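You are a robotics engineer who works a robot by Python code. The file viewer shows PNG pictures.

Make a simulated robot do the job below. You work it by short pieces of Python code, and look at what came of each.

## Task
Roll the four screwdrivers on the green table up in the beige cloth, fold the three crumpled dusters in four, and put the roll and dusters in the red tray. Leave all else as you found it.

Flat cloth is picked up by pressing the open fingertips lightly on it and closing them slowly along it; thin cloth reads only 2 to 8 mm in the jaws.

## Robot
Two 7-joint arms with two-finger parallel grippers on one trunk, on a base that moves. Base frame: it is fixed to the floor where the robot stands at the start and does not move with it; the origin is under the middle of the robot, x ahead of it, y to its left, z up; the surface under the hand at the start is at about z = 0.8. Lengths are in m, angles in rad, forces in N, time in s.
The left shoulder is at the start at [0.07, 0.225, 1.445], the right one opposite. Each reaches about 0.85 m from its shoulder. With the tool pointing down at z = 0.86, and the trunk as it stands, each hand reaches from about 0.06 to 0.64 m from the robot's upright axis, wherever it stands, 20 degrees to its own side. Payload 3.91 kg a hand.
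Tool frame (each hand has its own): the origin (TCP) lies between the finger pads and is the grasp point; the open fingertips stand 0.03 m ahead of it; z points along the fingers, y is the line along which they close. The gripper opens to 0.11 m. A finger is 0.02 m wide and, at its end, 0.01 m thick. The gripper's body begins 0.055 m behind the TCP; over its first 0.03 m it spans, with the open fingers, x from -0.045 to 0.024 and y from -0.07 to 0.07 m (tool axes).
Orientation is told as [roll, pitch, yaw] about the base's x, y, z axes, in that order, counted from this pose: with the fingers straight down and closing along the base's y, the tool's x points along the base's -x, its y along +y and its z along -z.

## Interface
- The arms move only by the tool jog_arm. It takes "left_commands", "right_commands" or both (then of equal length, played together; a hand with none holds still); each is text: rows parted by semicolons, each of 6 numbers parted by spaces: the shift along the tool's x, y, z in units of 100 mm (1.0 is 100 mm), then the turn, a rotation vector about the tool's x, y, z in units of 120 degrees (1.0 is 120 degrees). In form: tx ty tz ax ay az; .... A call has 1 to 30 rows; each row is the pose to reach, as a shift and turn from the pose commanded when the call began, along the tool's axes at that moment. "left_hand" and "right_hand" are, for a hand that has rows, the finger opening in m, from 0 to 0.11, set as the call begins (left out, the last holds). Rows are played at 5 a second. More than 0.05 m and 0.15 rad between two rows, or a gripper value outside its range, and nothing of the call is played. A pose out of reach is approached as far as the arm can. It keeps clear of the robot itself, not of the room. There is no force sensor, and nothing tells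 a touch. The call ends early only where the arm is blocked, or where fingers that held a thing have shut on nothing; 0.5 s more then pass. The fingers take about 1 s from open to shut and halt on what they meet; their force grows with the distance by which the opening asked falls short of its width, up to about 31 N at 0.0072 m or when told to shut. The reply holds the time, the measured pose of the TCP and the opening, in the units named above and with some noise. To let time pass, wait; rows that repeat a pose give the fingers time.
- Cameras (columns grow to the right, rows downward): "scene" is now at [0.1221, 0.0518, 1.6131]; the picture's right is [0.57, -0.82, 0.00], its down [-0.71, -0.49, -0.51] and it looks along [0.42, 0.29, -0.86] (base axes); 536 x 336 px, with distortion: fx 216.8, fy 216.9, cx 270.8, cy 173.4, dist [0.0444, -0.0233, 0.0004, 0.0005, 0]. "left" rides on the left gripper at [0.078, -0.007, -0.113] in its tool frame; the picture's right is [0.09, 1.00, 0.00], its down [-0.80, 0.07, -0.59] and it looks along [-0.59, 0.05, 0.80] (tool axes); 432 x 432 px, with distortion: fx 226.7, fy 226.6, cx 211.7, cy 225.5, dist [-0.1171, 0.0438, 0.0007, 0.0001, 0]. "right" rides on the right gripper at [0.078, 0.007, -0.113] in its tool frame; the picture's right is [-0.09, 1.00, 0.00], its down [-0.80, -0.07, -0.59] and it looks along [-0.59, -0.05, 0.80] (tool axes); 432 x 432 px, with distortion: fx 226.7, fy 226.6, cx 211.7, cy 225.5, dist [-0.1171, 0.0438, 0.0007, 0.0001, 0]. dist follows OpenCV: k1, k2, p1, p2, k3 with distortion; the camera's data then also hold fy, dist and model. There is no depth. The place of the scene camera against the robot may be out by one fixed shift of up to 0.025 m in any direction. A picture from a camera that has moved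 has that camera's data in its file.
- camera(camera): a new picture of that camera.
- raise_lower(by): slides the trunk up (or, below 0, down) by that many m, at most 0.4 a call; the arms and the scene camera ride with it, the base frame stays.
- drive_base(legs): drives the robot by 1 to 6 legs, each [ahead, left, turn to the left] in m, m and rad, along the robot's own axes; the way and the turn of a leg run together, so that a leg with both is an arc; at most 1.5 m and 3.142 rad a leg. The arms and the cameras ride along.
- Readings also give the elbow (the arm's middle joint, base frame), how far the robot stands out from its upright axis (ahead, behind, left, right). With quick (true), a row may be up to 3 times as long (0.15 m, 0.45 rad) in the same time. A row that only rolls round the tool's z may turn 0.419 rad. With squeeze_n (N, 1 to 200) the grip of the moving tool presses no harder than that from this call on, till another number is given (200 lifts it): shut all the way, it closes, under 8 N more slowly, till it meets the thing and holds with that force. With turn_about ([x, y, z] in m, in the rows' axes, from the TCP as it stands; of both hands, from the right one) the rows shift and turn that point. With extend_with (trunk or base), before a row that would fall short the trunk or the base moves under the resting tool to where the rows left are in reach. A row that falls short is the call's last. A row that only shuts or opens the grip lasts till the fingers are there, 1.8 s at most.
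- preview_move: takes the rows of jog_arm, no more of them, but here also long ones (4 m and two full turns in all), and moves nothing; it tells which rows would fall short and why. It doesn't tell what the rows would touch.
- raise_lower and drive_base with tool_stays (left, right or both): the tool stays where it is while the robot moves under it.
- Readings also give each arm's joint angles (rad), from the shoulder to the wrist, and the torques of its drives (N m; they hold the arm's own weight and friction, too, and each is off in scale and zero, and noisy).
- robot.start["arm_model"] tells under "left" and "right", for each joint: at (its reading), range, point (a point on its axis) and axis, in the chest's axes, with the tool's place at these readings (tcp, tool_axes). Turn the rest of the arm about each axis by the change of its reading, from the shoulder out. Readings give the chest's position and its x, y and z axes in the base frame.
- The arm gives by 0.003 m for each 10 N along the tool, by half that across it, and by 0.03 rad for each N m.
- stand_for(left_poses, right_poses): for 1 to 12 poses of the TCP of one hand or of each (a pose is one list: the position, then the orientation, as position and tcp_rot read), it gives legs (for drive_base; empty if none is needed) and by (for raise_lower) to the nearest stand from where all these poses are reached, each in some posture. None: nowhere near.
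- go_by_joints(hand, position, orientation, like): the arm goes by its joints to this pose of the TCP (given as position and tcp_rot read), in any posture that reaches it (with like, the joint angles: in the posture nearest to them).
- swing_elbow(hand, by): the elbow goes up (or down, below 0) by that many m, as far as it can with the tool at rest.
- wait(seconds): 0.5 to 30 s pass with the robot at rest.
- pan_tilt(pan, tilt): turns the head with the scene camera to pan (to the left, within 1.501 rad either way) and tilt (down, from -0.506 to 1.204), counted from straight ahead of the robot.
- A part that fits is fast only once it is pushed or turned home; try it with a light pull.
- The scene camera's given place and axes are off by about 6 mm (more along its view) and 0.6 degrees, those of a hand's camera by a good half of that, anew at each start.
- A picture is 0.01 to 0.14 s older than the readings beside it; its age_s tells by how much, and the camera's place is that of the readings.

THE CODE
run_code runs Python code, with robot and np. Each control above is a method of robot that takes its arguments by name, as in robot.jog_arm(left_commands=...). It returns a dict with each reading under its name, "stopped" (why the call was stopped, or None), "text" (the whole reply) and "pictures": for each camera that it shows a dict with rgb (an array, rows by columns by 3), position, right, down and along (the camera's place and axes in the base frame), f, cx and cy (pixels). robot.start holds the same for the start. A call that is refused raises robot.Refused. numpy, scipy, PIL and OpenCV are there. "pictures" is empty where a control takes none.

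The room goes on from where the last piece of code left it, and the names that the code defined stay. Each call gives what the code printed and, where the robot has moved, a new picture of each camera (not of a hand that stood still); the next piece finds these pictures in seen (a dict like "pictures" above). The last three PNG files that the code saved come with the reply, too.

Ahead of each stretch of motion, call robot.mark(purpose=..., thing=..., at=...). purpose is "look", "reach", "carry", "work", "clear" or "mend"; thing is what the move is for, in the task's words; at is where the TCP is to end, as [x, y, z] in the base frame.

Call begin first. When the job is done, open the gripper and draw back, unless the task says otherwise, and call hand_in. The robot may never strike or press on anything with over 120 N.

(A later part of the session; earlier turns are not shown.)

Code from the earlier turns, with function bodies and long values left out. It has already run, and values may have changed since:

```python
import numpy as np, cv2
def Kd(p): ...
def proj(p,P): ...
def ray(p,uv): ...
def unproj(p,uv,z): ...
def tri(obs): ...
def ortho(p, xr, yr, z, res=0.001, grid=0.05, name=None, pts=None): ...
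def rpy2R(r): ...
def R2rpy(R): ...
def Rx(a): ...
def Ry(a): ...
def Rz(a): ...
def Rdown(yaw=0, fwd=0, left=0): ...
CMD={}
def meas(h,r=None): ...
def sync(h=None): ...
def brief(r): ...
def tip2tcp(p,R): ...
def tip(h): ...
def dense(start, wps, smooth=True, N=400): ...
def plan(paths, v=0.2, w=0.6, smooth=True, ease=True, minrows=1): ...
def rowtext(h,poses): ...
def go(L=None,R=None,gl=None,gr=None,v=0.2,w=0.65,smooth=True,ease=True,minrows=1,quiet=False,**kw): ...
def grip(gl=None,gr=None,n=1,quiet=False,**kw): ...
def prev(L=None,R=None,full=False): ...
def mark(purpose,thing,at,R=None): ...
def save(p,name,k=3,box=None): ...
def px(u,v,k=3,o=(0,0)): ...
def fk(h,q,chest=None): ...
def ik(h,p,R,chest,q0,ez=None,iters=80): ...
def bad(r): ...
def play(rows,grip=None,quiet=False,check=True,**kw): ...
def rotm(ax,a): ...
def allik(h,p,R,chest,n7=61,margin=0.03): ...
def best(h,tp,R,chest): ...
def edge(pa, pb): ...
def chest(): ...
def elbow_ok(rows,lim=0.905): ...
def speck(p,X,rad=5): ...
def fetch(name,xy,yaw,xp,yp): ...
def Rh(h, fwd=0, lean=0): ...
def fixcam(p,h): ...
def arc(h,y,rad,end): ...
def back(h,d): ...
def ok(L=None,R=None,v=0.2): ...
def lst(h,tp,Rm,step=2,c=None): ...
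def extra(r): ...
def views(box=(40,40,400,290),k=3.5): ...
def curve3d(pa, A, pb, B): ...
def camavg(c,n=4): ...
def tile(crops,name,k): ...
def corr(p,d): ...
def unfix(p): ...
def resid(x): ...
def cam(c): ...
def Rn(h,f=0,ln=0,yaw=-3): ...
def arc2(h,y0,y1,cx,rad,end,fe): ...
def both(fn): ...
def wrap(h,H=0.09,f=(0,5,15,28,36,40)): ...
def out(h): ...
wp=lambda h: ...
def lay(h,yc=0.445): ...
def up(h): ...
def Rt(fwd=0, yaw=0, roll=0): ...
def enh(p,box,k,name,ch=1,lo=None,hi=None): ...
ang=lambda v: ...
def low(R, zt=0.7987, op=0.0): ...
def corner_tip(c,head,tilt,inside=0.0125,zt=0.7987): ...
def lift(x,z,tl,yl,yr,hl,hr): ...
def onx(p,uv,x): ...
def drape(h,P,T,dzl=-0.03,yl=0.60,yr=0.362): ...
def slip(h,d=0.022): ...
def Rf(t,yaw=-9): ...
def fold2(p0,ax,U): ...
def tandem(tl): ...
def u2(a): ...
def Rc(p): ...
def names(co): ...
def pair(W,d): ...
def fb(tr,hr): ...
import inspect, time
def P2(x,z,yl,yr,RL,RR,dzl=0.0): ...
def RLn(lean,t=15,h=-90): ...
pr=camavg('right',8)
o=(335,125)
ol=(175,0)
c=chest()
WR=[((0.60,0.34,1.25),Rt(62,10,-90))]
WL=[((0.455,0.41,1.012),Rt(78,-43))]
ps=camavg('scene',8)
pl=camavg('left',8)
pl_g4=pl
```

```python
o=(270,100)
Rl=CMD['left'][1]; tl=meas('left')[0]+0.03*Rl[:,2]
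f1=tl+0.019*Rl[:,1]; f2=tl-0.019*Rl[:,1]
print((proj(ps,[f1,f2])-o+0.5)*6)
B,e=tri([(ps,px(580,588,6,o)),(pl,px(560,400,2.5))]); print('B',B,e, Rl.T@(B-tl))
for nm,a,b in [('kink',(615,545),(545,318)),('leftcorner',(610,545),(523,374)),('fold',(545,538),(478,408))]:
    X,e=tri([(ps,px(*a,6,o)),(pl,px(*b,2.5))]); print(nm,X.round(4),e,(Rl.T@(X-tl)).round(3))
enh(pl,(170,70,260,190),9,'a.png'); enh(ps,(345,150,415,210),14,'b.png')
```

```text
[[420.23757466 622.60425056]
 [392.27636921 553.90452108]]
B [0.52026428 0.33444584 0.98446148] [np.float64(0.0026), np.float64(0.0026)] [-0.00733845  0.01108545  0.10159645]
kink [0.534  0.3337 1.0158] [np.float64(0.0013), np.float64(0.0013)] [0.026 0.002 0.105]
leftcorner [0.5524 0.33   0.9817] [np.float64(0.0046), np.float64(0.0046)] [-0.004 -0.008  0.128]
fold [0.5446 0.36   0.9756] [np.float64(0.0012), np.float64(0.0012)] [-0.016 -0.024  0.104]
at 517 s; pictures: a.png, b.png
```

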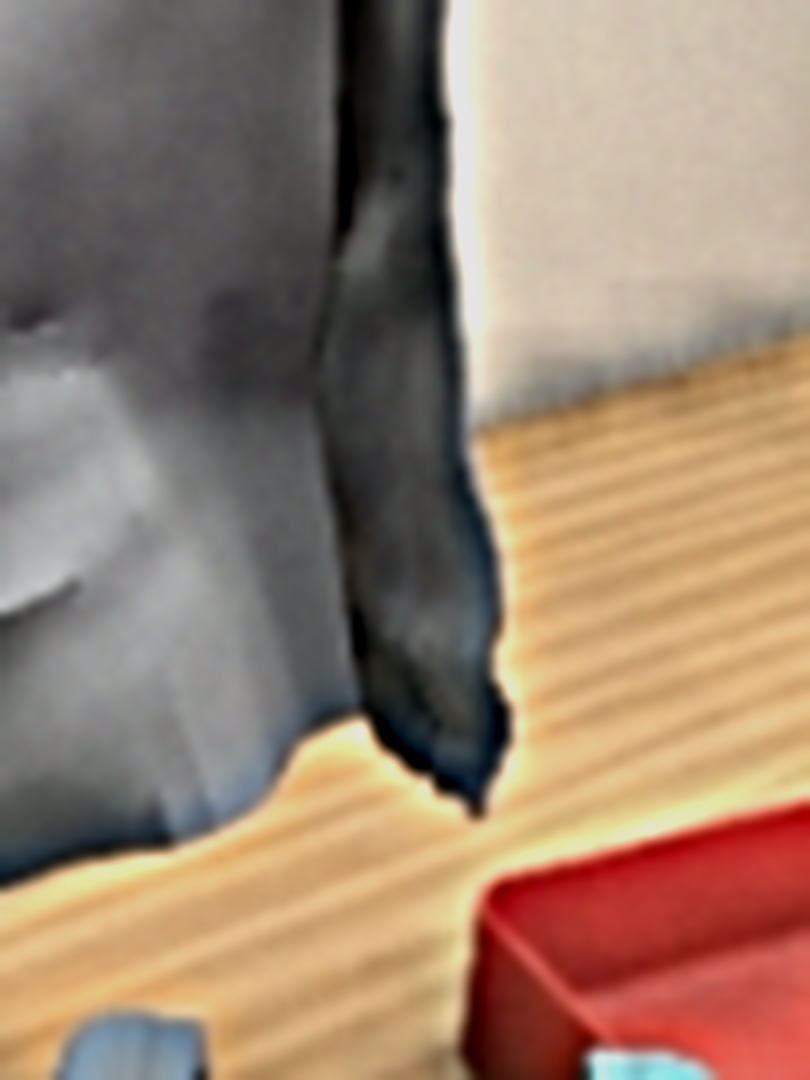

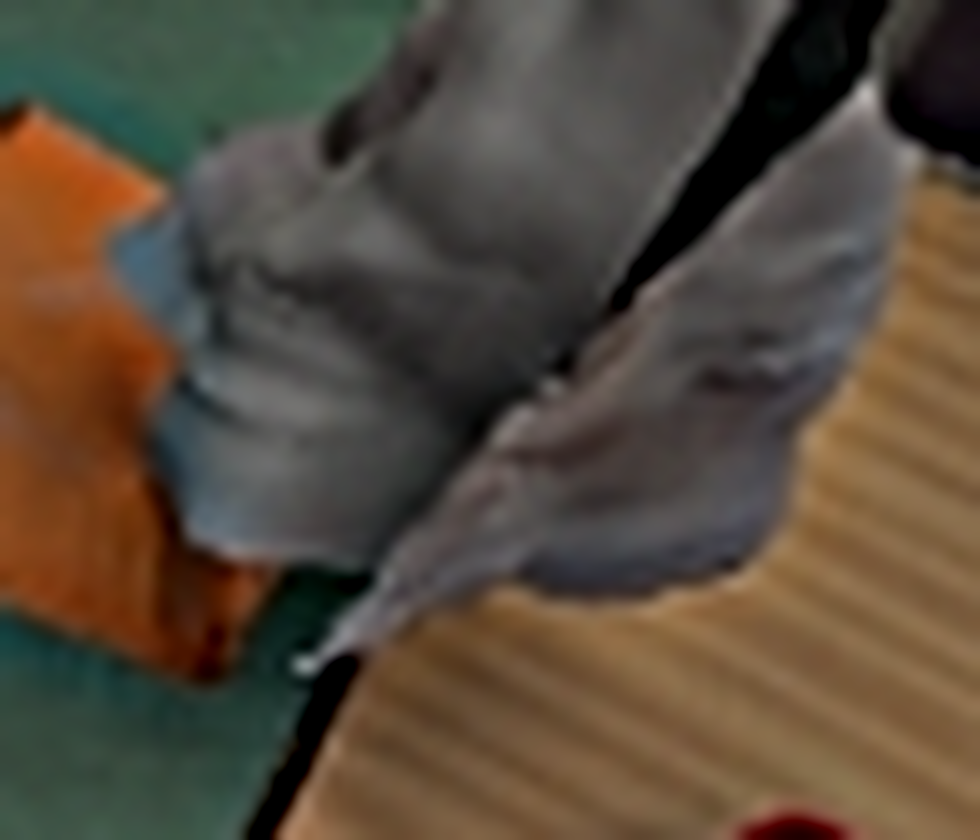

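```python
B,e=tri([(ps,px(570,606,6,o)),(pl,px(560,400,2.5))]); print('B',B,e, Rl.T@(B-tl))
RL=Rt(80,-40); G=B+0.015*u2(-40)+[0,0,0.011]
pre=G-0.04*RL[:,2]
print(ok(L=[(pre,RL),(G,RL)]))
mark('reach','grey duster second corner',G,RL)
r=go(L=[(pre,RL)],gl=0.024,v=0.1)
pl=camavg('left',6); pl_g5=pl; ps=camavg('scene',8); ps_g5=ps
enh(pl,(150,90,290,260),6,'a.png'); enh(ps,(335,150,415,220),12,'b.png')
print((proj(pl,[B])-(150,90)+0.5)*6)
```

```text
B [0.51309819 0.33614999 0.98493085] [np.float64(0.0024), np.float64(0.0024)] [-0.00821062  0.01472637  0.09523561]
OK
t 519.0 stopped: None
  left [0.4728, 0.3705, 1.0087] [-0.9, 80.0, 139.5] open 0.0244 err mm [1.0, -0.3, 0.6] elbow [0.195, 0.7569, 1.222] q [0.522, 0.635, -1.641, 1.574, 0.681, -0.054, -2.354]
  right [0.5741, 0.3351, 1.2643] [-62.5, 0.0, 100.2] open 0.0016 err mm [0.2, -0.3, 0.2] elbow [0.262, -0.01, 1.27] q [0.794, 0.599, -0.972, 2.04, -0.407, -1.218, -0.169]
[[373.38547659 641.84490443]]
at 519 s; pictures: scene, left, a.png, b.png
```

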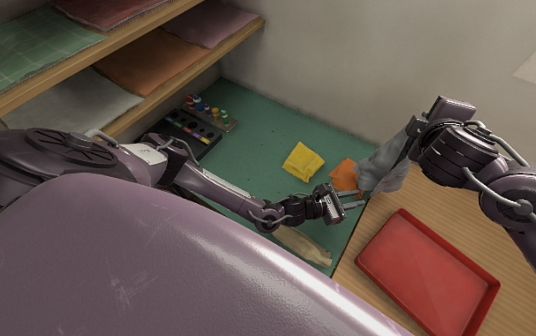

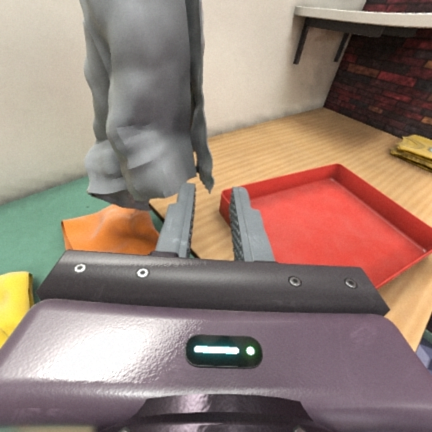

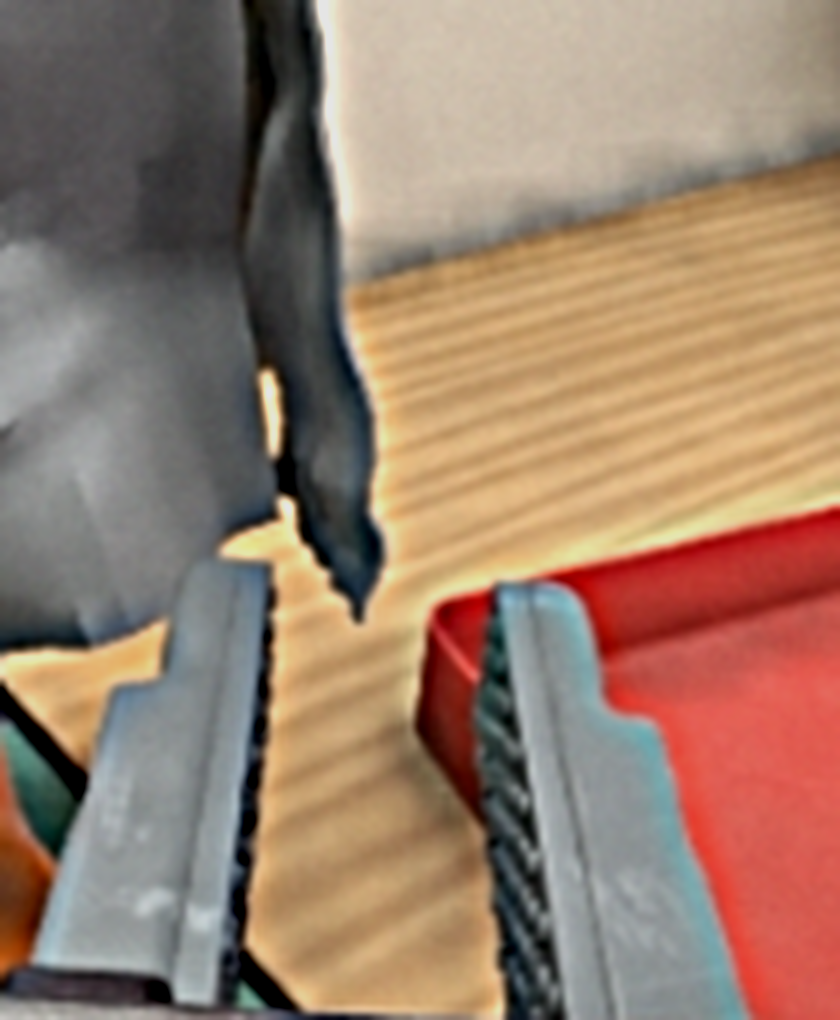

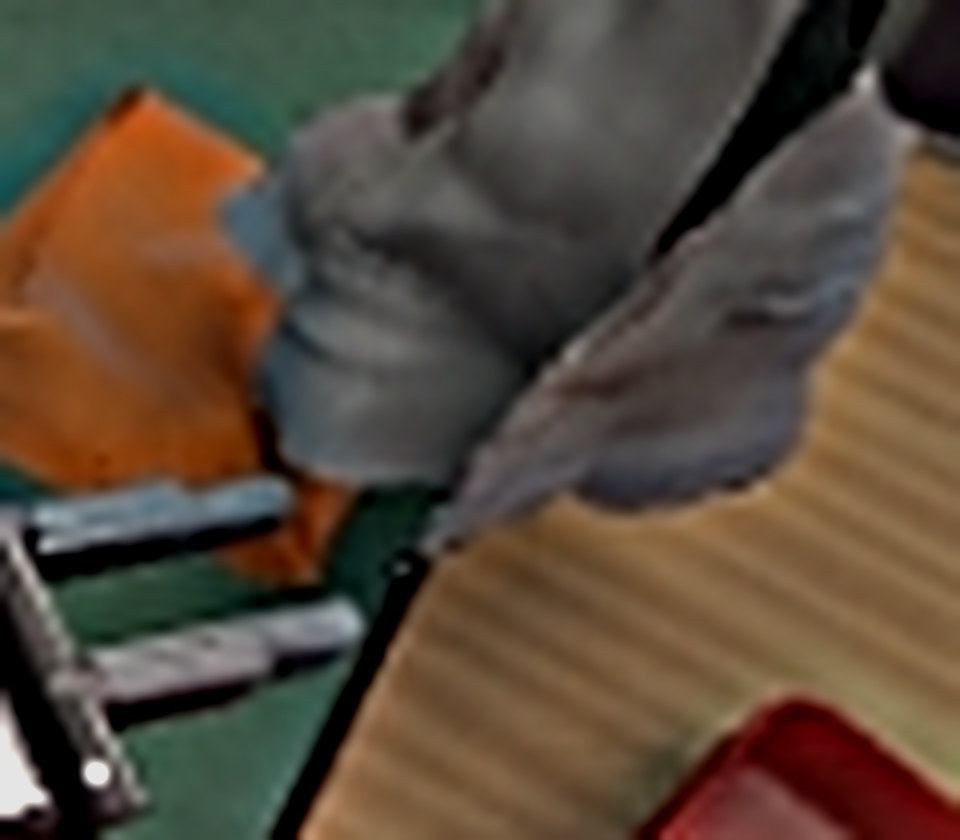

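```python
Rl=CMD['left'][1]; tl=meas('left')[0]+0.03*Rl[:,2]
B1,e=tri([(pl_g4,px(478,818,9,(170,70))),(pl_g5,px(358,622,6,(150,90)))]); print(B1,e,Rl.T@(B1-tl))
sp=np.array(px(430,548,12,(335,150)))-np.array([10,-18])/6
B2,e=tri([(pl_g5,px(358,622,6,(150,90))),(ps,sp)]); print(B2,e,Rl.T@(B2-tl))
B=(B1+B2)/2
G=B+0.016*u2(-40)+[0,0,0.009]; print(Rl.T@(G-tl))
r=go(L=[(G,RL)],v=0.05)
pl=camavg('left',4); enh(pl,(150,110,290,270),5,'a.png'); ps=camavg('scene',8); enh(ps,(335,150,415,220),12,'b.png')
```

```text
[0.52335598 0.32974497 0.97837769] [np.float64(0.0004), np.float64(0.0004)] [-0.01858754 -0.00127659  0.03920401]
[0.53046586 0.32570324 0.97375241] [np.float64(0.0018), np.float64(0.0018)] [-0.02174566 -0.00275059  0.04792943]
[-0.00852496 -0.00201359  0.05776081]
t 520.9 stopped: None
  left [0.5182, 0.3362, 0.9911] [-0.7, 80.1, 139.7] open 0.0244 err mm [1.7, -0.2, 0.8] elbow [0.216, 0.712, 1.207] q [0.557, 0.464, -1.597, 1.349, 0.613, -0.026, -2.295]
  right [0.5741, 0.3348, 1.2643] [-62.5, 0.0, 100.2] open 0.0016 err mm [0.2, -0.6, 0.2] elbow [0.262, -0.011, 1.27] q [0.794, 0.599, -0.972, 2.042, -0.407, -1.218, -0.169]
at 521 s; pictures: scene, left, a.png, b.png
```

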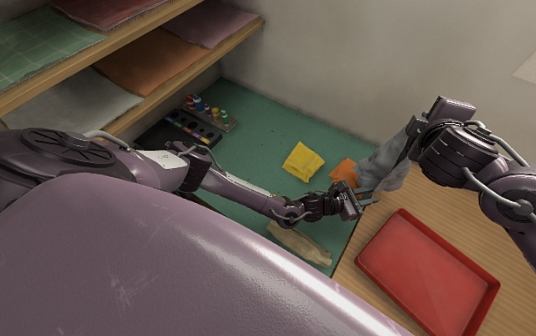

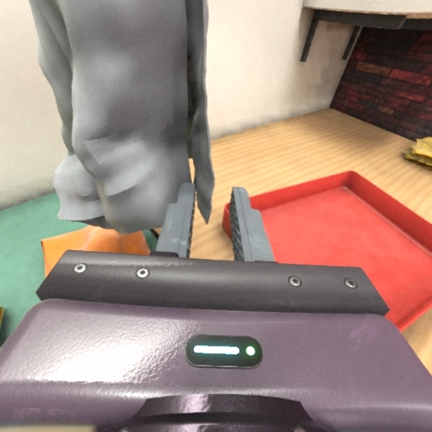

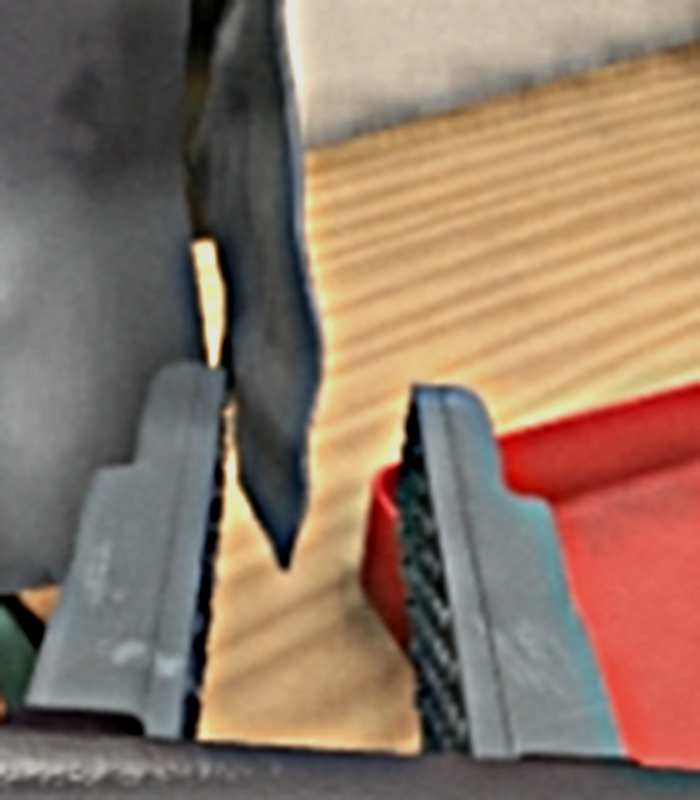

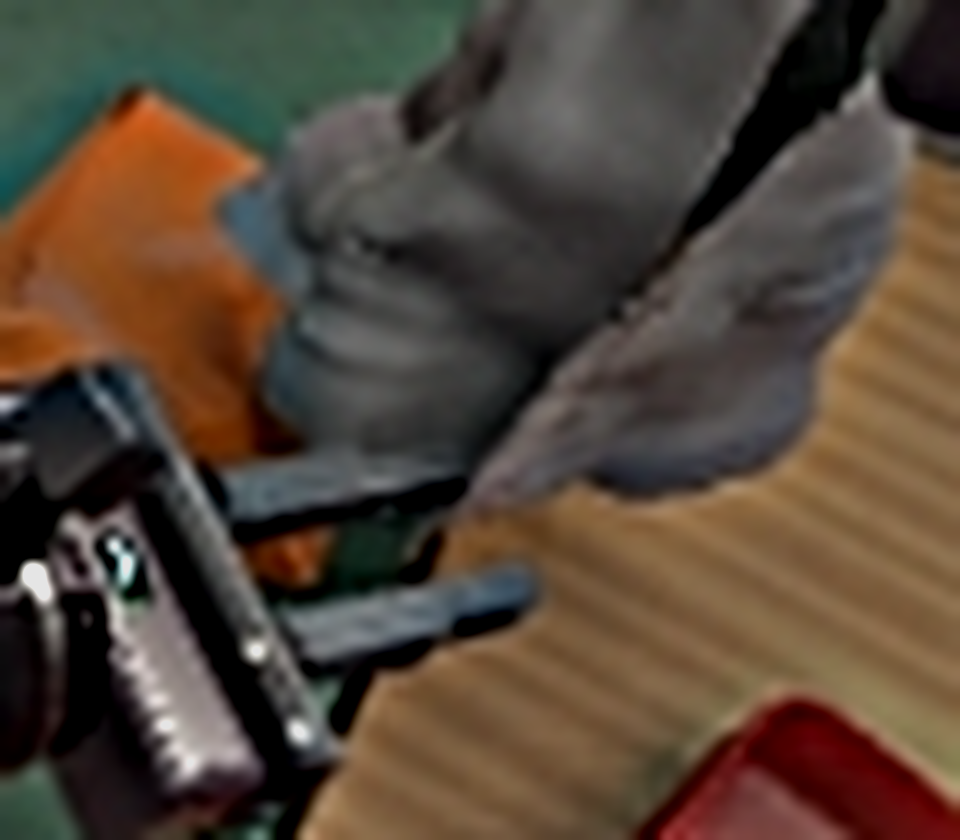

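```python
r=grip(gl=0,n=2,squeeze_n=14)
pl=camavg('left',4); enh(pl,(130,90,290,270),5,'a.png'); ps=camavg('scene',8); enh(ps,(335,150,415,220),12,'b.png')
print(np.linalg.norm(tip('left')-tip('right')))
```

```text
t 523.3 stopped: None
  left [0.5182, 0.3364, 0.9907] [-1.0, 80.2, 139.4] open 0.0021 err mm [1.7, -0.0, 0.4] elbow [0.216, 0.711, 1.207] q [0.557, 0.463, -1.597, 1.344, 0.616, -0.021, -2.295]
  right [0.574, 0.3349, 1.2643] [-62.5, 0.0, 100.2] open 0.0016 err mm [0.1, -0.5, 0.2] elbow [0.262, -0.011, 1.27] q [0.794, 0.599, -0.972, 2.042, -0.407, -1.218, -0.169]
0.2727637839063995
at 523 s; pictures: scene, left, a.png, b.png
```

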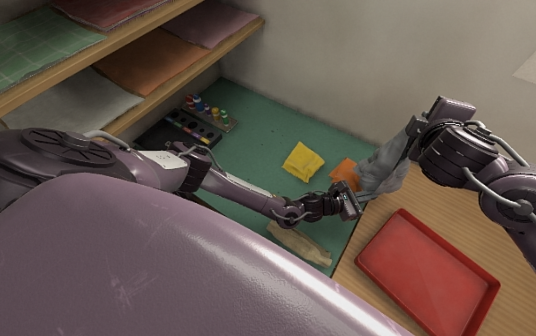

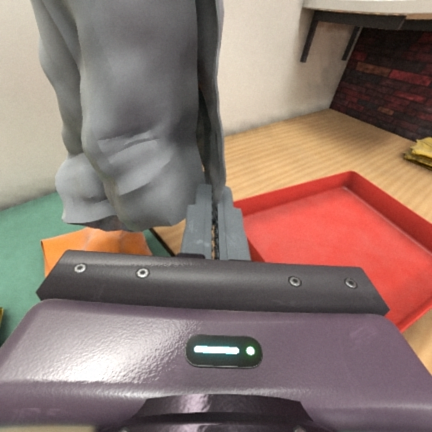

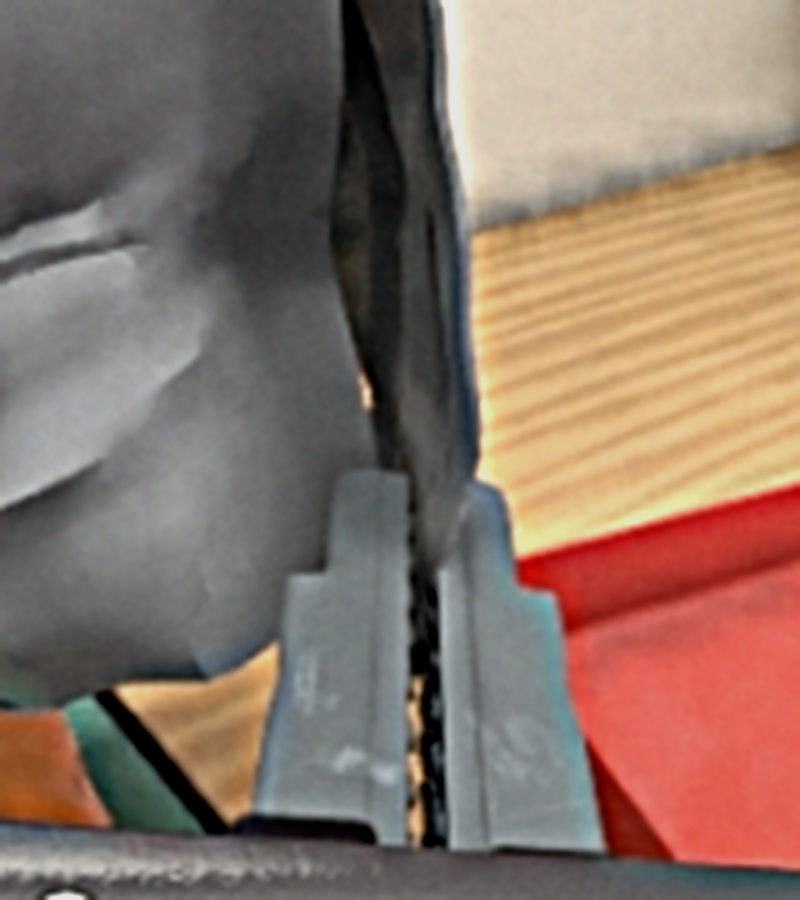

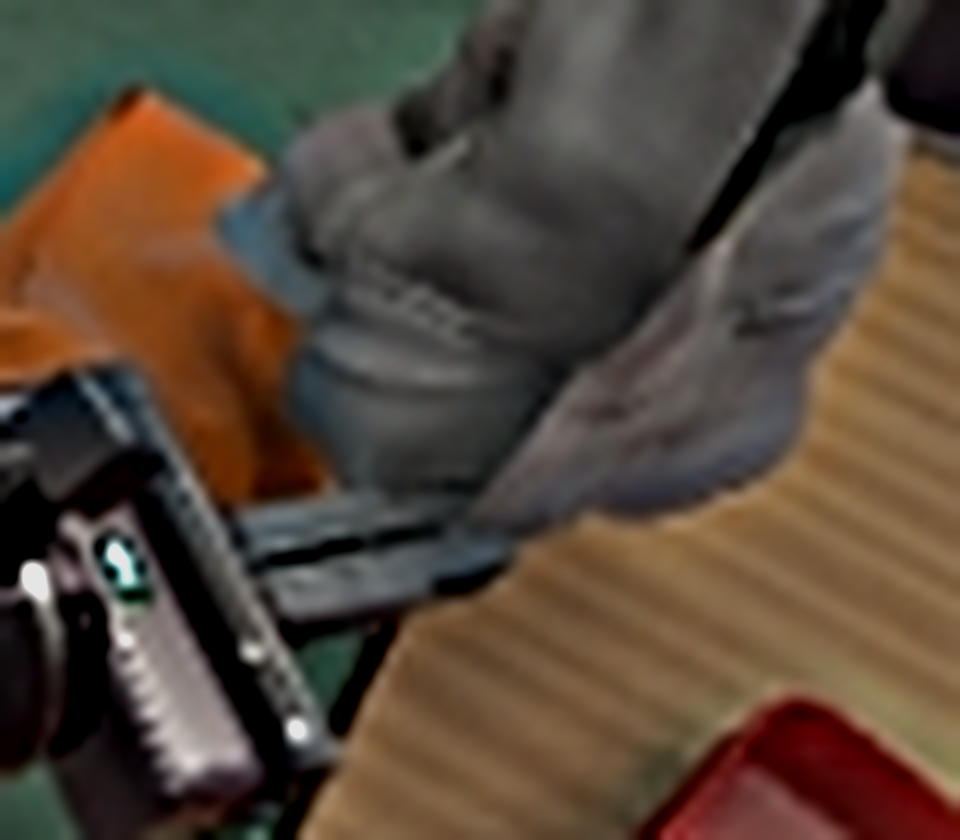

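```python
c=chest()
for tp in [(0.52,0.53,1.25),(0.56,0.53,1.25),(0.60,0.53,1.25)]:
    print('L',tp,[(t,h,best('left',np.array(tp),Rt(t,h),c)) for t,h in [(25,-90),(35,-90),(45,-90),(55,-90),(45,-70),(45,-110)]])
for tp in [(0.52,0.30,1.0),(0.54,0.44,0.99)]:
    print('R',tp,[(t,h,best('right',np.array(tp),Rt(t,h),c)) for t,h in [(78,60),(78,80),(78,100),(78,120)]])
print(robot.start['arm_model']['left'].keys() if hasattr(robot.start['arm_model']['left'],'keys') else '')
for h in ('left','right'):
    m=robot.start['arm_model'][h]
    try: print(h,[j['range'] for j in m['joints']])
    except Exception as e: print(h,m)
```

```text
L (0.52, 0.53, 1.25) [(25, -90, 'm0.31 z1.53'), (35, -90, 'm0.48 z1.52'), (45, -90, 'm0.52 z1.50'), (55, -90, 'm0.55 z1.48'), (45, -70, 'm0.61 z1.46'), (45, -110, 'm0.33 z1.52')]
L (0.56, 0.53, 1.25) [(25, -90, 'm0.43 z1.55'), (35, -90, 'm0.43 z1.53'), (45, -90, 'm0.47 z1.51'), (55, -90, 'm0.57 z1.46'), (45, -70, 'm0.67 z1.48'), (45, -110, 'm0.32 z1.53')]
L (0.6, 0.53, 1.25) [(25, -90, 'm0.33 z1.54'), (35, -90, 'm0.44 z1.52'), (45, -90, 'm0.54 z1.50'), (55, -90, 'm0.63 z1.47'), (45, -70, 'm0.63 z1.49'), (45, -110, 'm0.22 z1.52')]
R (0.52, 0.3, 1.0) [(78, 60, 'm0.77 z1.27'), (78, 80, 'm0.77 z1.29'), (78, 100, 'm0.67 z1.29'), (78, 120, '   --   ')]
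R (0.54, 0.44, 0.99) [(78, 60, 'm0.77 z1.24'), (78, 80, 'm0.77 z1.26'), (78, 100, 'm0.37 z1.26'), (78, 120, '   --   ')]
dict_keys(['at', 'range', 'point', 'axis', 'slides', 'tcp', 'tool_axes'])
left {'at': [-0.23248, 1.77517, -0.99344, 1.62385, -0.3351, 0.148, 1.63625], 'range': [[-1.15192, 2.96706], [-0.40143, 2.56563], [-2.56563, 2.56563], [0.03491, 2.51327], [-1.46608, 1.46608], [-2.00713, 2.00713], [-3.00197, 3.00197]], 'point': [[0.0665, 0.1511, 0.0008], [0.0665, 0.2211, 0.001], [0.0707, 0.3092, 0.019], [0.0873, 0.5181, 0.0426], [0.1858, 0.5722, -0.2201], [0.1869, 0.5835, -0.2942], [0.1871, 0.5836, -0.3492]], 'axis': [[0.0, -1.0, -0.0027], [0.9736, 0.0006, -0.2281], [-0.0463, -0.9787, -0.2002], [-0.9377, 0.1117, -0.3289], [-0.0645, -0.9864, -0.151], [-0.9978, 0.0659, -0.004], [-0.0043, -0.0033, 1.0]], 'slides': [False, False, False, False, False, False, False], 'tcp': [0.1877, 0.5841, -0.4842], 'tool_axes': [[-1.0, 0.0005, -0.0043], [0.0005, 1.0, 0.0034], [0.0043, 0.0033, -1.0]]}
right {'at': [0.17785, -0.13038, -0.5325, 1.57062, -0.08395, -1.78704, 0.62989], 'range': [[-1.15192, 2.96706], [-0.40143, 2.56563], [-2.56563, 2.56563], [0.03491, 2.51327], [-1.46608, 1.46608], [-2.00713, 2.00713], [-3.00197, 3.00197]], 'point': [[0.0665, -0.1589, -0.0001], [0.0665, -0.2289, -0.0003], [0.0825, -0.217, -0.088], [0.1365, -0.179, -0.2884], [0.3783, -0.0331, -0.245], [0.4374, 0.0099, -0.2284], [0.4377, 0.0103, -0.2834]], 'axis': [[0.0, -1.0, -0.0027], [-0.9838, 0.0005, -0.1792], [0.1777, 0.1327, -0.9751], [0.5196, -0.8541, -0.0215], [0.1776, 0.1326, -0.9751], [0.5879, -0.8089, -0.0029], [0.0041, 0.0066, -1.0]], 'slides': [False, False, False, False, False, False, False], 'tcp': [0.4382, 0.0111, -0.4184], 'tool_axes': [[-1.0, 0.0014, -0.004], [0.0014, 1.0, 0.0066], [0.0041, 0.0066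, -1.0]]}
at 523 s; pictures: none, as the robot has not moved
```

```python
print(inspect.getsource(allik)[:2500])
for roll in (-130,-170,-210,-250,-270):
    W=[((0.60,0.34,1.25),Rt(62,10,rl)) for rl in np.linspace(-90,roll,5)[1:]]
    print(roll,ok(R=W))
```

```text
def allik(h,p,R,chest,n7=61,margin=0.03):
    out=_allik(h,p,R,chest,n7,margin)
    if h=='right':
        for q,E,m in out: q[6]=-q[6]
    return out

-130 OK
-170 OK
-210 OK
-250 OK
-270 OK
at 523 s; pictures: scene
```

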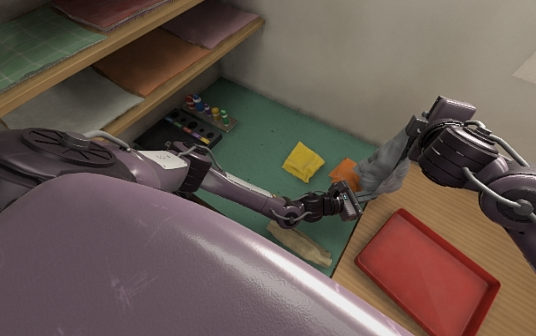

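```python
WR=[((0.575,0.325,1.25),Rt(60,16,-135)),((0.535,0.315,1.235),Rt(56,26,-195)),((0.485,0.315,1.16),Rt(50,38,-258))]
WL=[((0.525,0.40,1.025),Rt(72,-48)),((0.505,0.51,1.11),Rt(55,-62)),((0.485,0.572,1.16),Rt(32,-80))]
rows=plan({'left':WL,'right':WR},0.13,0.6)
d=[np.linalg.norm((a[0]+0.03*a[1][:,2])-(b[0]+0.03*b[1][:,2])) for a,b in zip(rows['left'],rows['right'])]
print(np.round(d,3)); print(ok(L=WL,R=WR), elbow_ok(rows['left'][::4]))
```

```text
[0.269 0.264 0.258 0.253 0.249 0.245 0.242 0.238 0.235 0.232 0.23  0.23
 0.23  0.232 0.234 0.235 0.237 0.239 0.242 0.244 0.248 0.251 0.255 0.257]
OK 0.8695844421869716
at 523 s; pictures: scene
```

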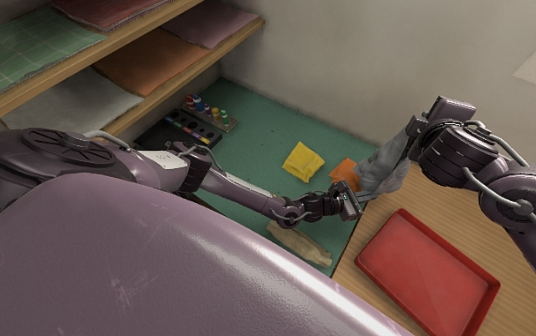

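```python
mark('work','grey duster',WL[-1][0],WL[-1][1])
r=go(L=WL,R=WR,gl=0,gr=0,v=0.13,w=0.62,squeeze_n=24)
time.sleep(1.5)
ps=camavg('scene',8); save(ps,'a.png',5,(240,90,460,270)); pr=camavg('right'); save(pr,'b.png',2); pl=camavg('left'); save(pl,'c.png',2)
```

```text
t 529.8 stopped: None
  left [0.4813, 0.5869, 1.1862] [-0.4, 31.9, 100.1] open 0.0018 err mm [-0.9, -0.8, 0.8] elbow [0.199, 0.866, 1.43] q [1.466, 1.192, -1.525, 1.855, -1.1, 0.307, -2.246]
  right [0.4669, 0.301, 1.1795] [49.7, -9.3, -43.9] open 0.0016 err mm [0.0, 0.1, 0.2] elbow [0.112, 0.031, 1.167] q [0.079, 0.4, -0.197, 2.222, -1.129, -0.873, 2.417]
at 531 s; pictures: scene, right, left, a.png, b.png, c.png
```

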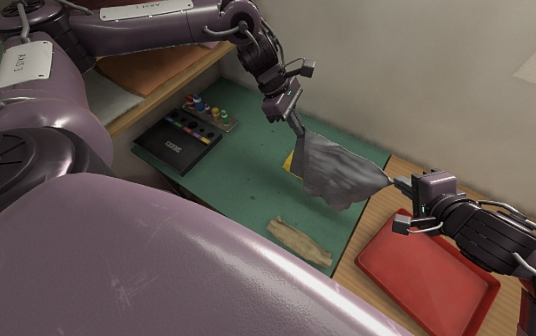

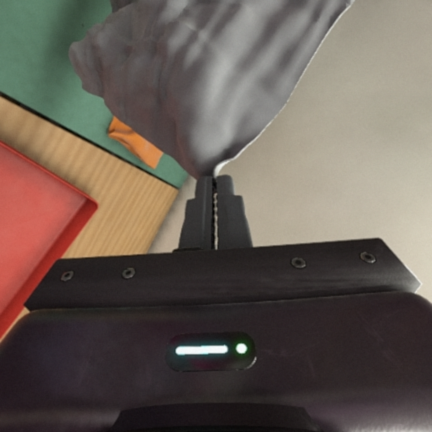

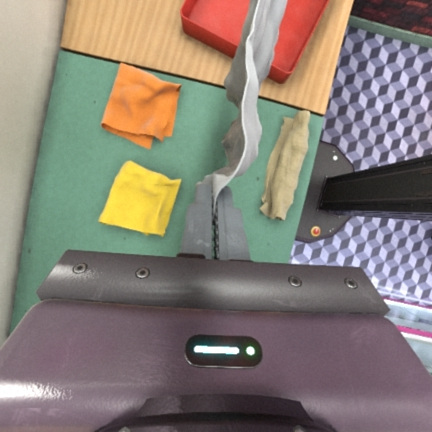

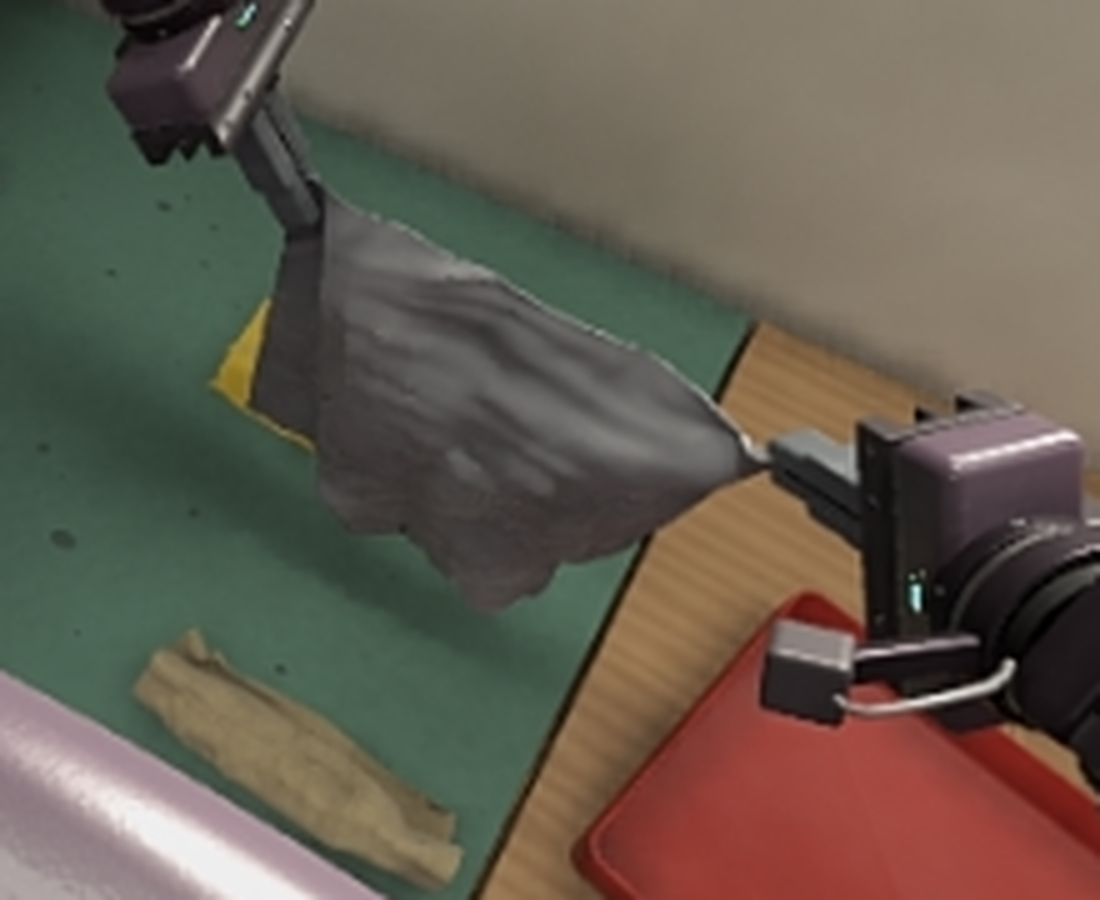

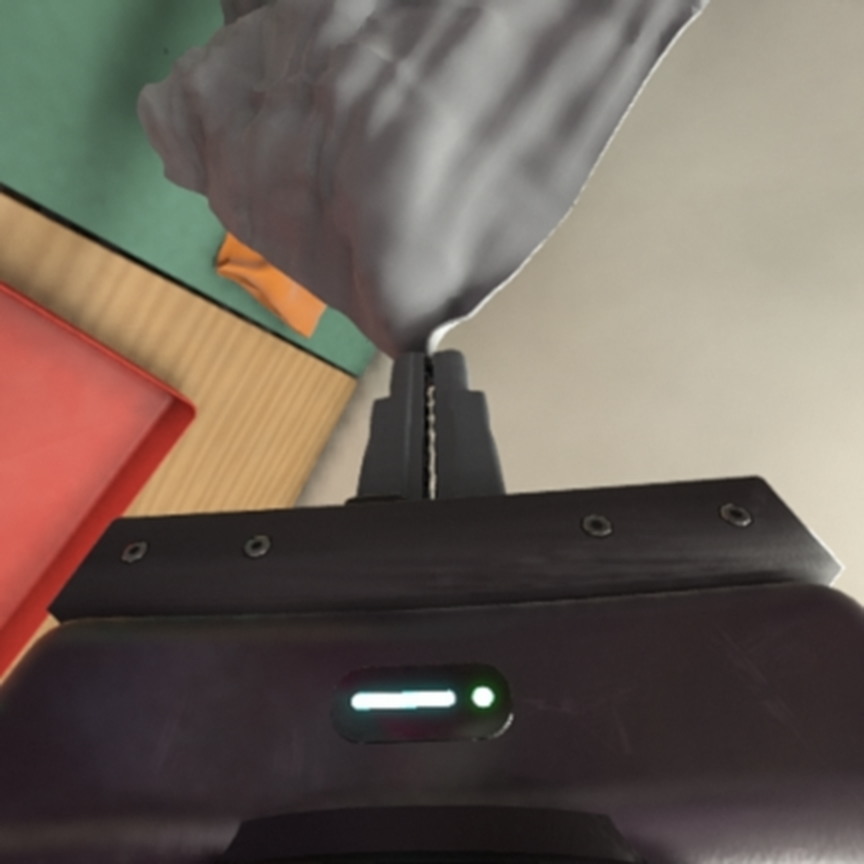

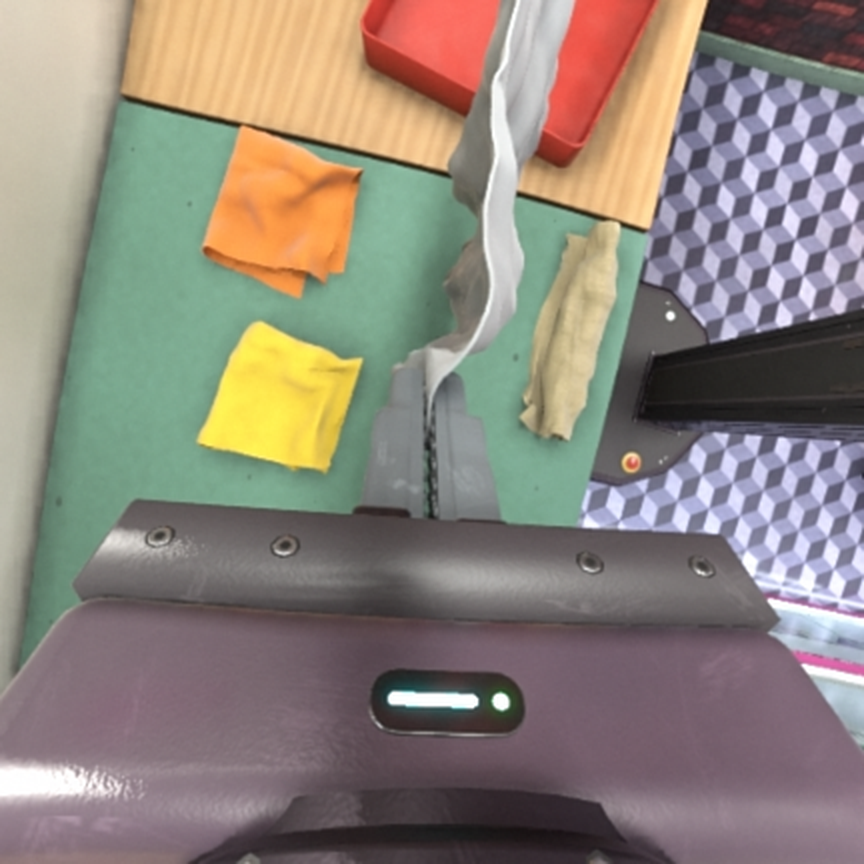

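```python
WL=[((0.43,0.585,1.125),Rt(12,-88))]; WR=[((0.43,0.314,1.125),Rt(42,50,-262))]
print(ok(L=WL,R=WR), elbow_ok(plan({'left':WL})['left'][::2]))
c=chest(); print([best('left',np.array((0.43,0.585,1.125)),Rt(t,-88),c) for t in (8,12,18)])
```

```text
OK 0.8596754903659954
['m0.31 z1.52', 'm0.14 z1.54', 'm0.41 z1.48']
at 531 s; pictures: scene
```

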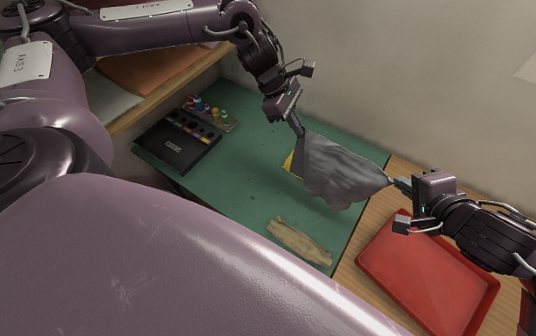

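```python
mark('work','grey duster',WL[-1][0],WL[-1][1])
r=go(L=WL,R=WR,v=0.09,w=0.45)
time.sleep(1.5)
ps=camavg('scene',8); save(ps,'a.png',6,(250,120,420,270)); pr=camavg('right'); save(pr,'b.png',2); pl=camavg('left'); save(pl,'c.png',2)
```

```text
t 533.5 stopped: None
  left [0.4294, 0.5906, 1.1544] [-0.2, 11.8, 92.1] open 0.0018 err mm [-0.4, -0.6, 0.1] elbow [0.226, 0.852, 1.44] q [1.566, 1.089, -1.658, 1.993, -1.318, 0.077, -2.201]
  right [0.418, 0.2987, 1.1464] [42.0, -5.4, -33.8] open 0.0016 err mm [0.9, 0.1, -0.9] elbow [0.122, -0.015, 1.193] q [0.126, 0.583, -0.295, 2.241, -1.278, -0.707, 2.609]
at 534 s; pictures: scene, right, left, a.png, b.png, c.png
```

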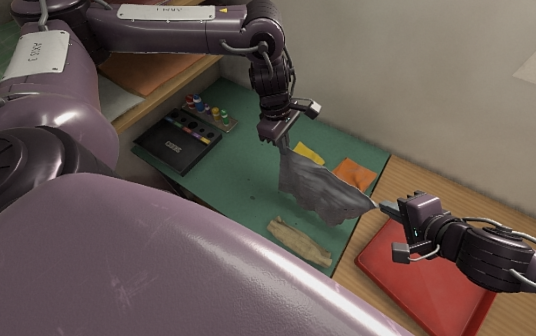

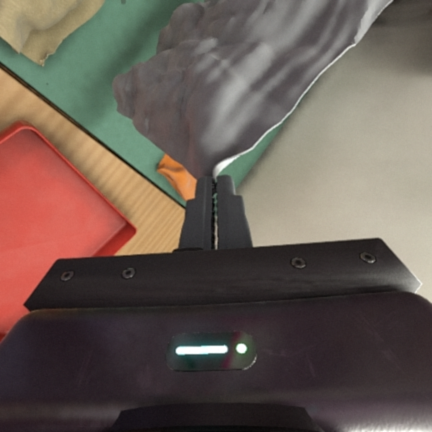

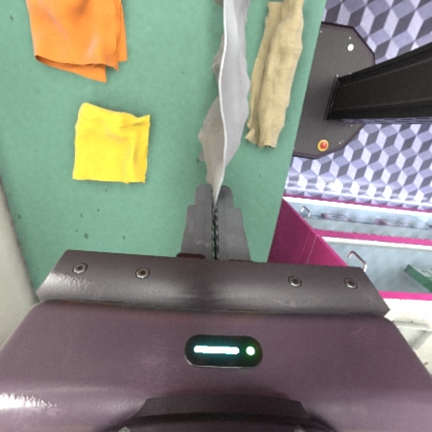

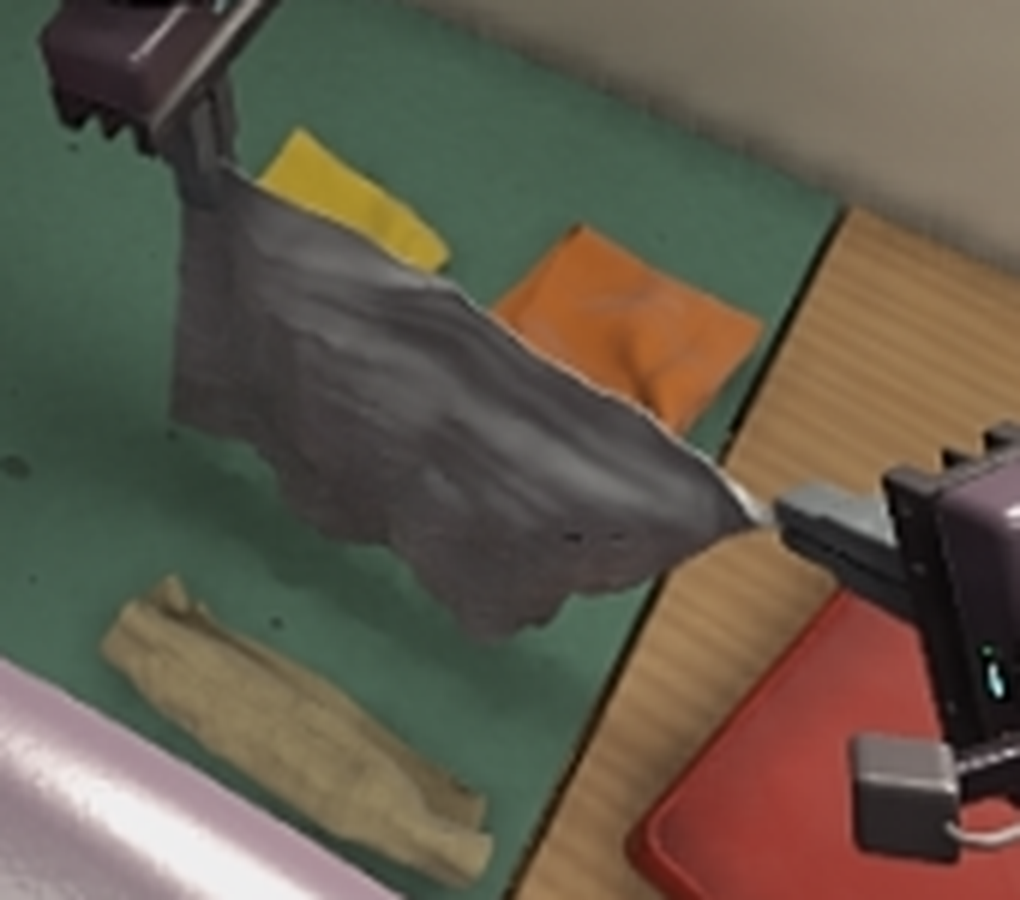

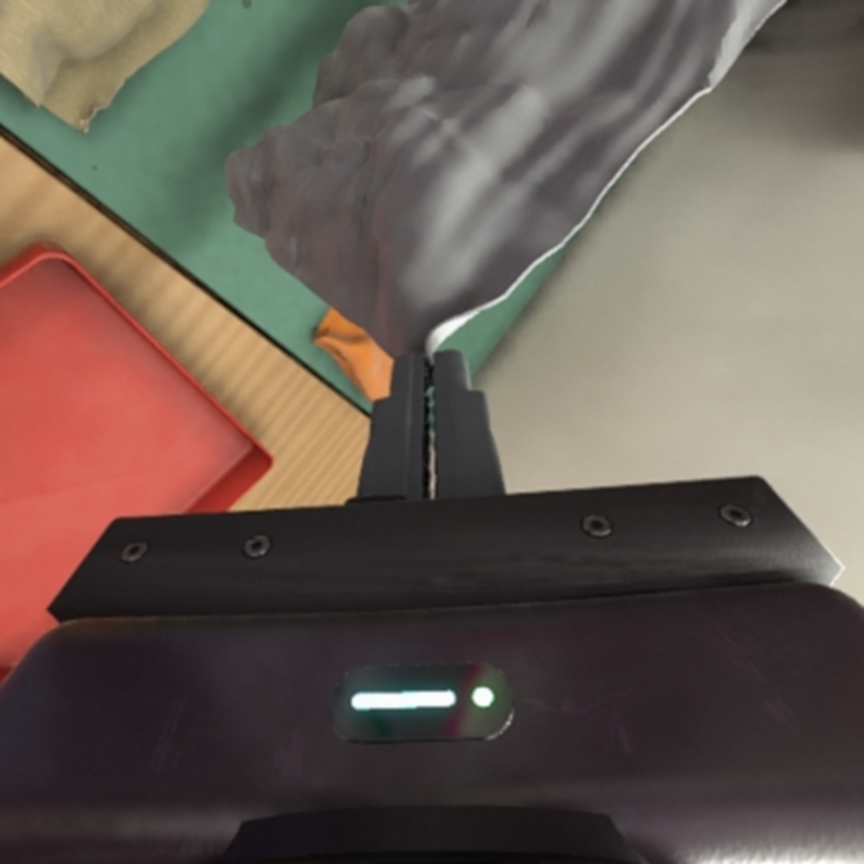

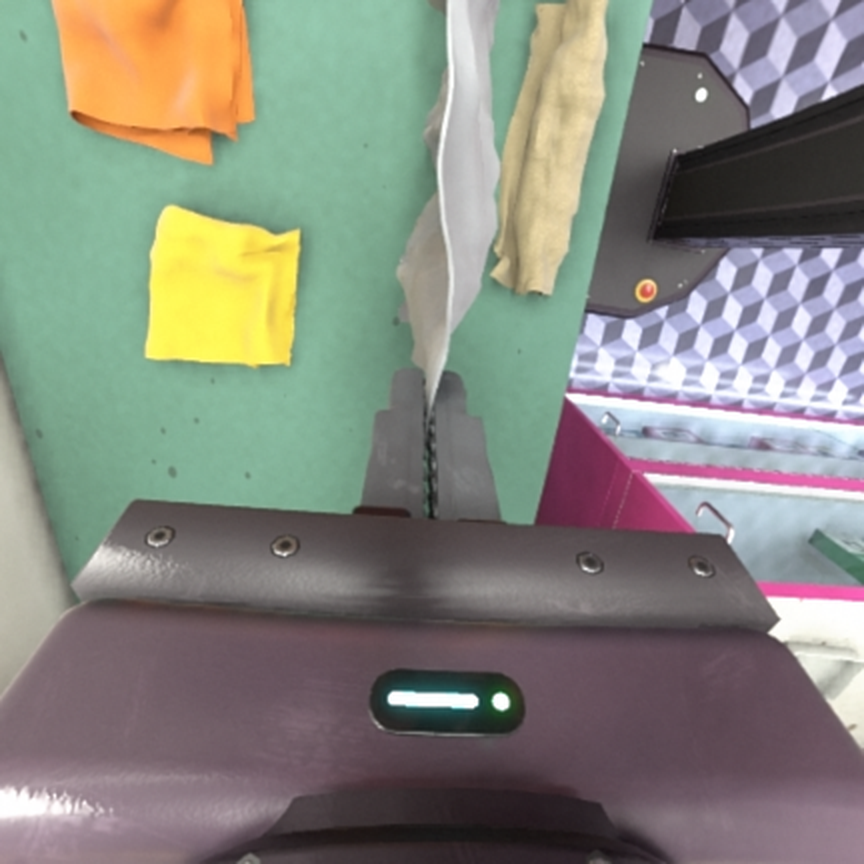

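```python
o=(250,120)
for uv in [(170,420),(340,542),(485,643),(560,610)]: print(onx(ps,px(*uv,6,o),0.43),onx(ps,px(*uv,6,o),0.45))
S=[(0.388,1.088,Rt(14,-88),Rt(38,52,-262)),(0.40,1.058,Rt(14,-88),Rt(35,50,-262)),(0.455,1.035,Rt(14,-84),Rt(33,47,-262)),(0.525,0.995,Rt(16,-78),Rt(32,44,-262)),(0.585,0.957,Rt(20,-70),Rt(32,40,-262))]
WL=[((x,0.583-0.002*i,z),a) for i,(x,z,a,b) in enumerate(S)]; WR=[((x,0.311-0.002*i,z),b) for i,(x,z,a,b) in enumerate(S)]
print(ok(L=WL,R=WR), elbow_ok(plan({'left':WL})['left'][::3]))
```

```text
[0.43  0.601 0.886] [0.45  0.613 0.839]
[0.43  0.477 0.865] [0.45  0.48  0.816]
[0.43  0.377 0.851] [0.45  0.374 0.802]
[0.43  0.358 0.946] [0.45  0.354 0.902]
OK 0.8524656336820342
at 534 s; pictures: scene
```

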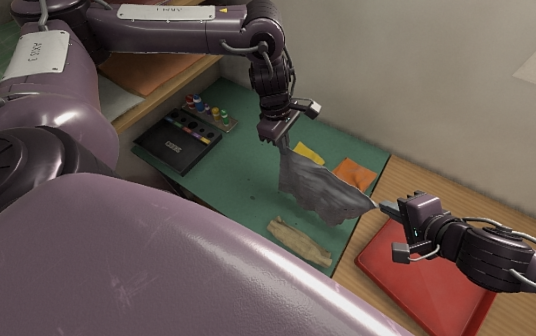

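```python
S=[(0.39,-0.025,1.09,Rt(14,-88),Rt(40,26,-276)),(0.40,-0.015,1.06,Rt(14,-88),Rt(38,24,-276)),(0.45,0.005,1.04,Rt(14,-84),Rt(36,24,-274)),(0.525,0.005,0.997,Rt(16,-78),Rt(35,25,-270)),(0.585,0.0,0.957,Rt(20,-70),Rt(34,27,-266))]
WL=[((x,0.583+dy,z),a) for (x,dy,z,a,b) in S]; WR=[((x,0.312+dy,z),b) for (x,dy,z,a,b) in S]
print(ok(L=WL,R=WR), elbow_ok(plan({'left':WL})['left'][::3]))
```

```text
OK 0.8514989814925178
at 534 s; pictures: scene
```

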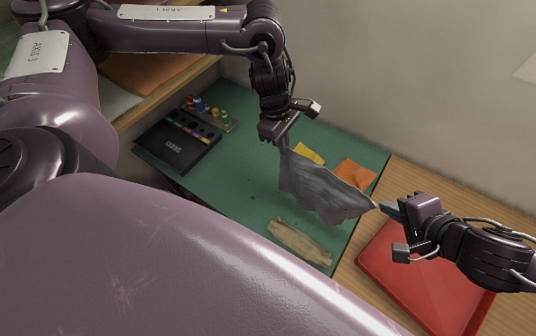

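```python
mark('work','grey duster first fold',WR[-1][0],WR[-1][1])
r=go(L=WL,R=WR,v=0.075,w=0.5)
ps=camavg('scene',8); save(ps,'a.png',6,(250,120,420,270)); pr=camavg('right'); save(pr,'b.png',2); pl=camavg('left'); 
ortho(ps,(0.28,0.75),(0.2,0.72),0.803,res=0.0005,name='c.png')
```

```text
t 539.7 stopped: None
  left [0.5815, 0.5932, 0.9867] [-0.3, 20.0, 110.1] open 0.0018 err mm [0.0, 0.6, 1.5] elbow [0.301, 0.769, 1.362] q [1.25, 0.684, -1.731, 1.133, -0.878, 0.162, -2.328]
  right [0.5715, 0.3052, 0.9825] [34.0, -2.1, -59.3] open 0.0016 err mm [1.4, 0.8, 0.6] elbow [0.178, 0.064, 1.173] q [0.321, 0.309, -0.571, 1.457, -0.539, -0.864, 2.192]
at 540 s; pictures: scene, right, left, a.png, b.png, c.png
```

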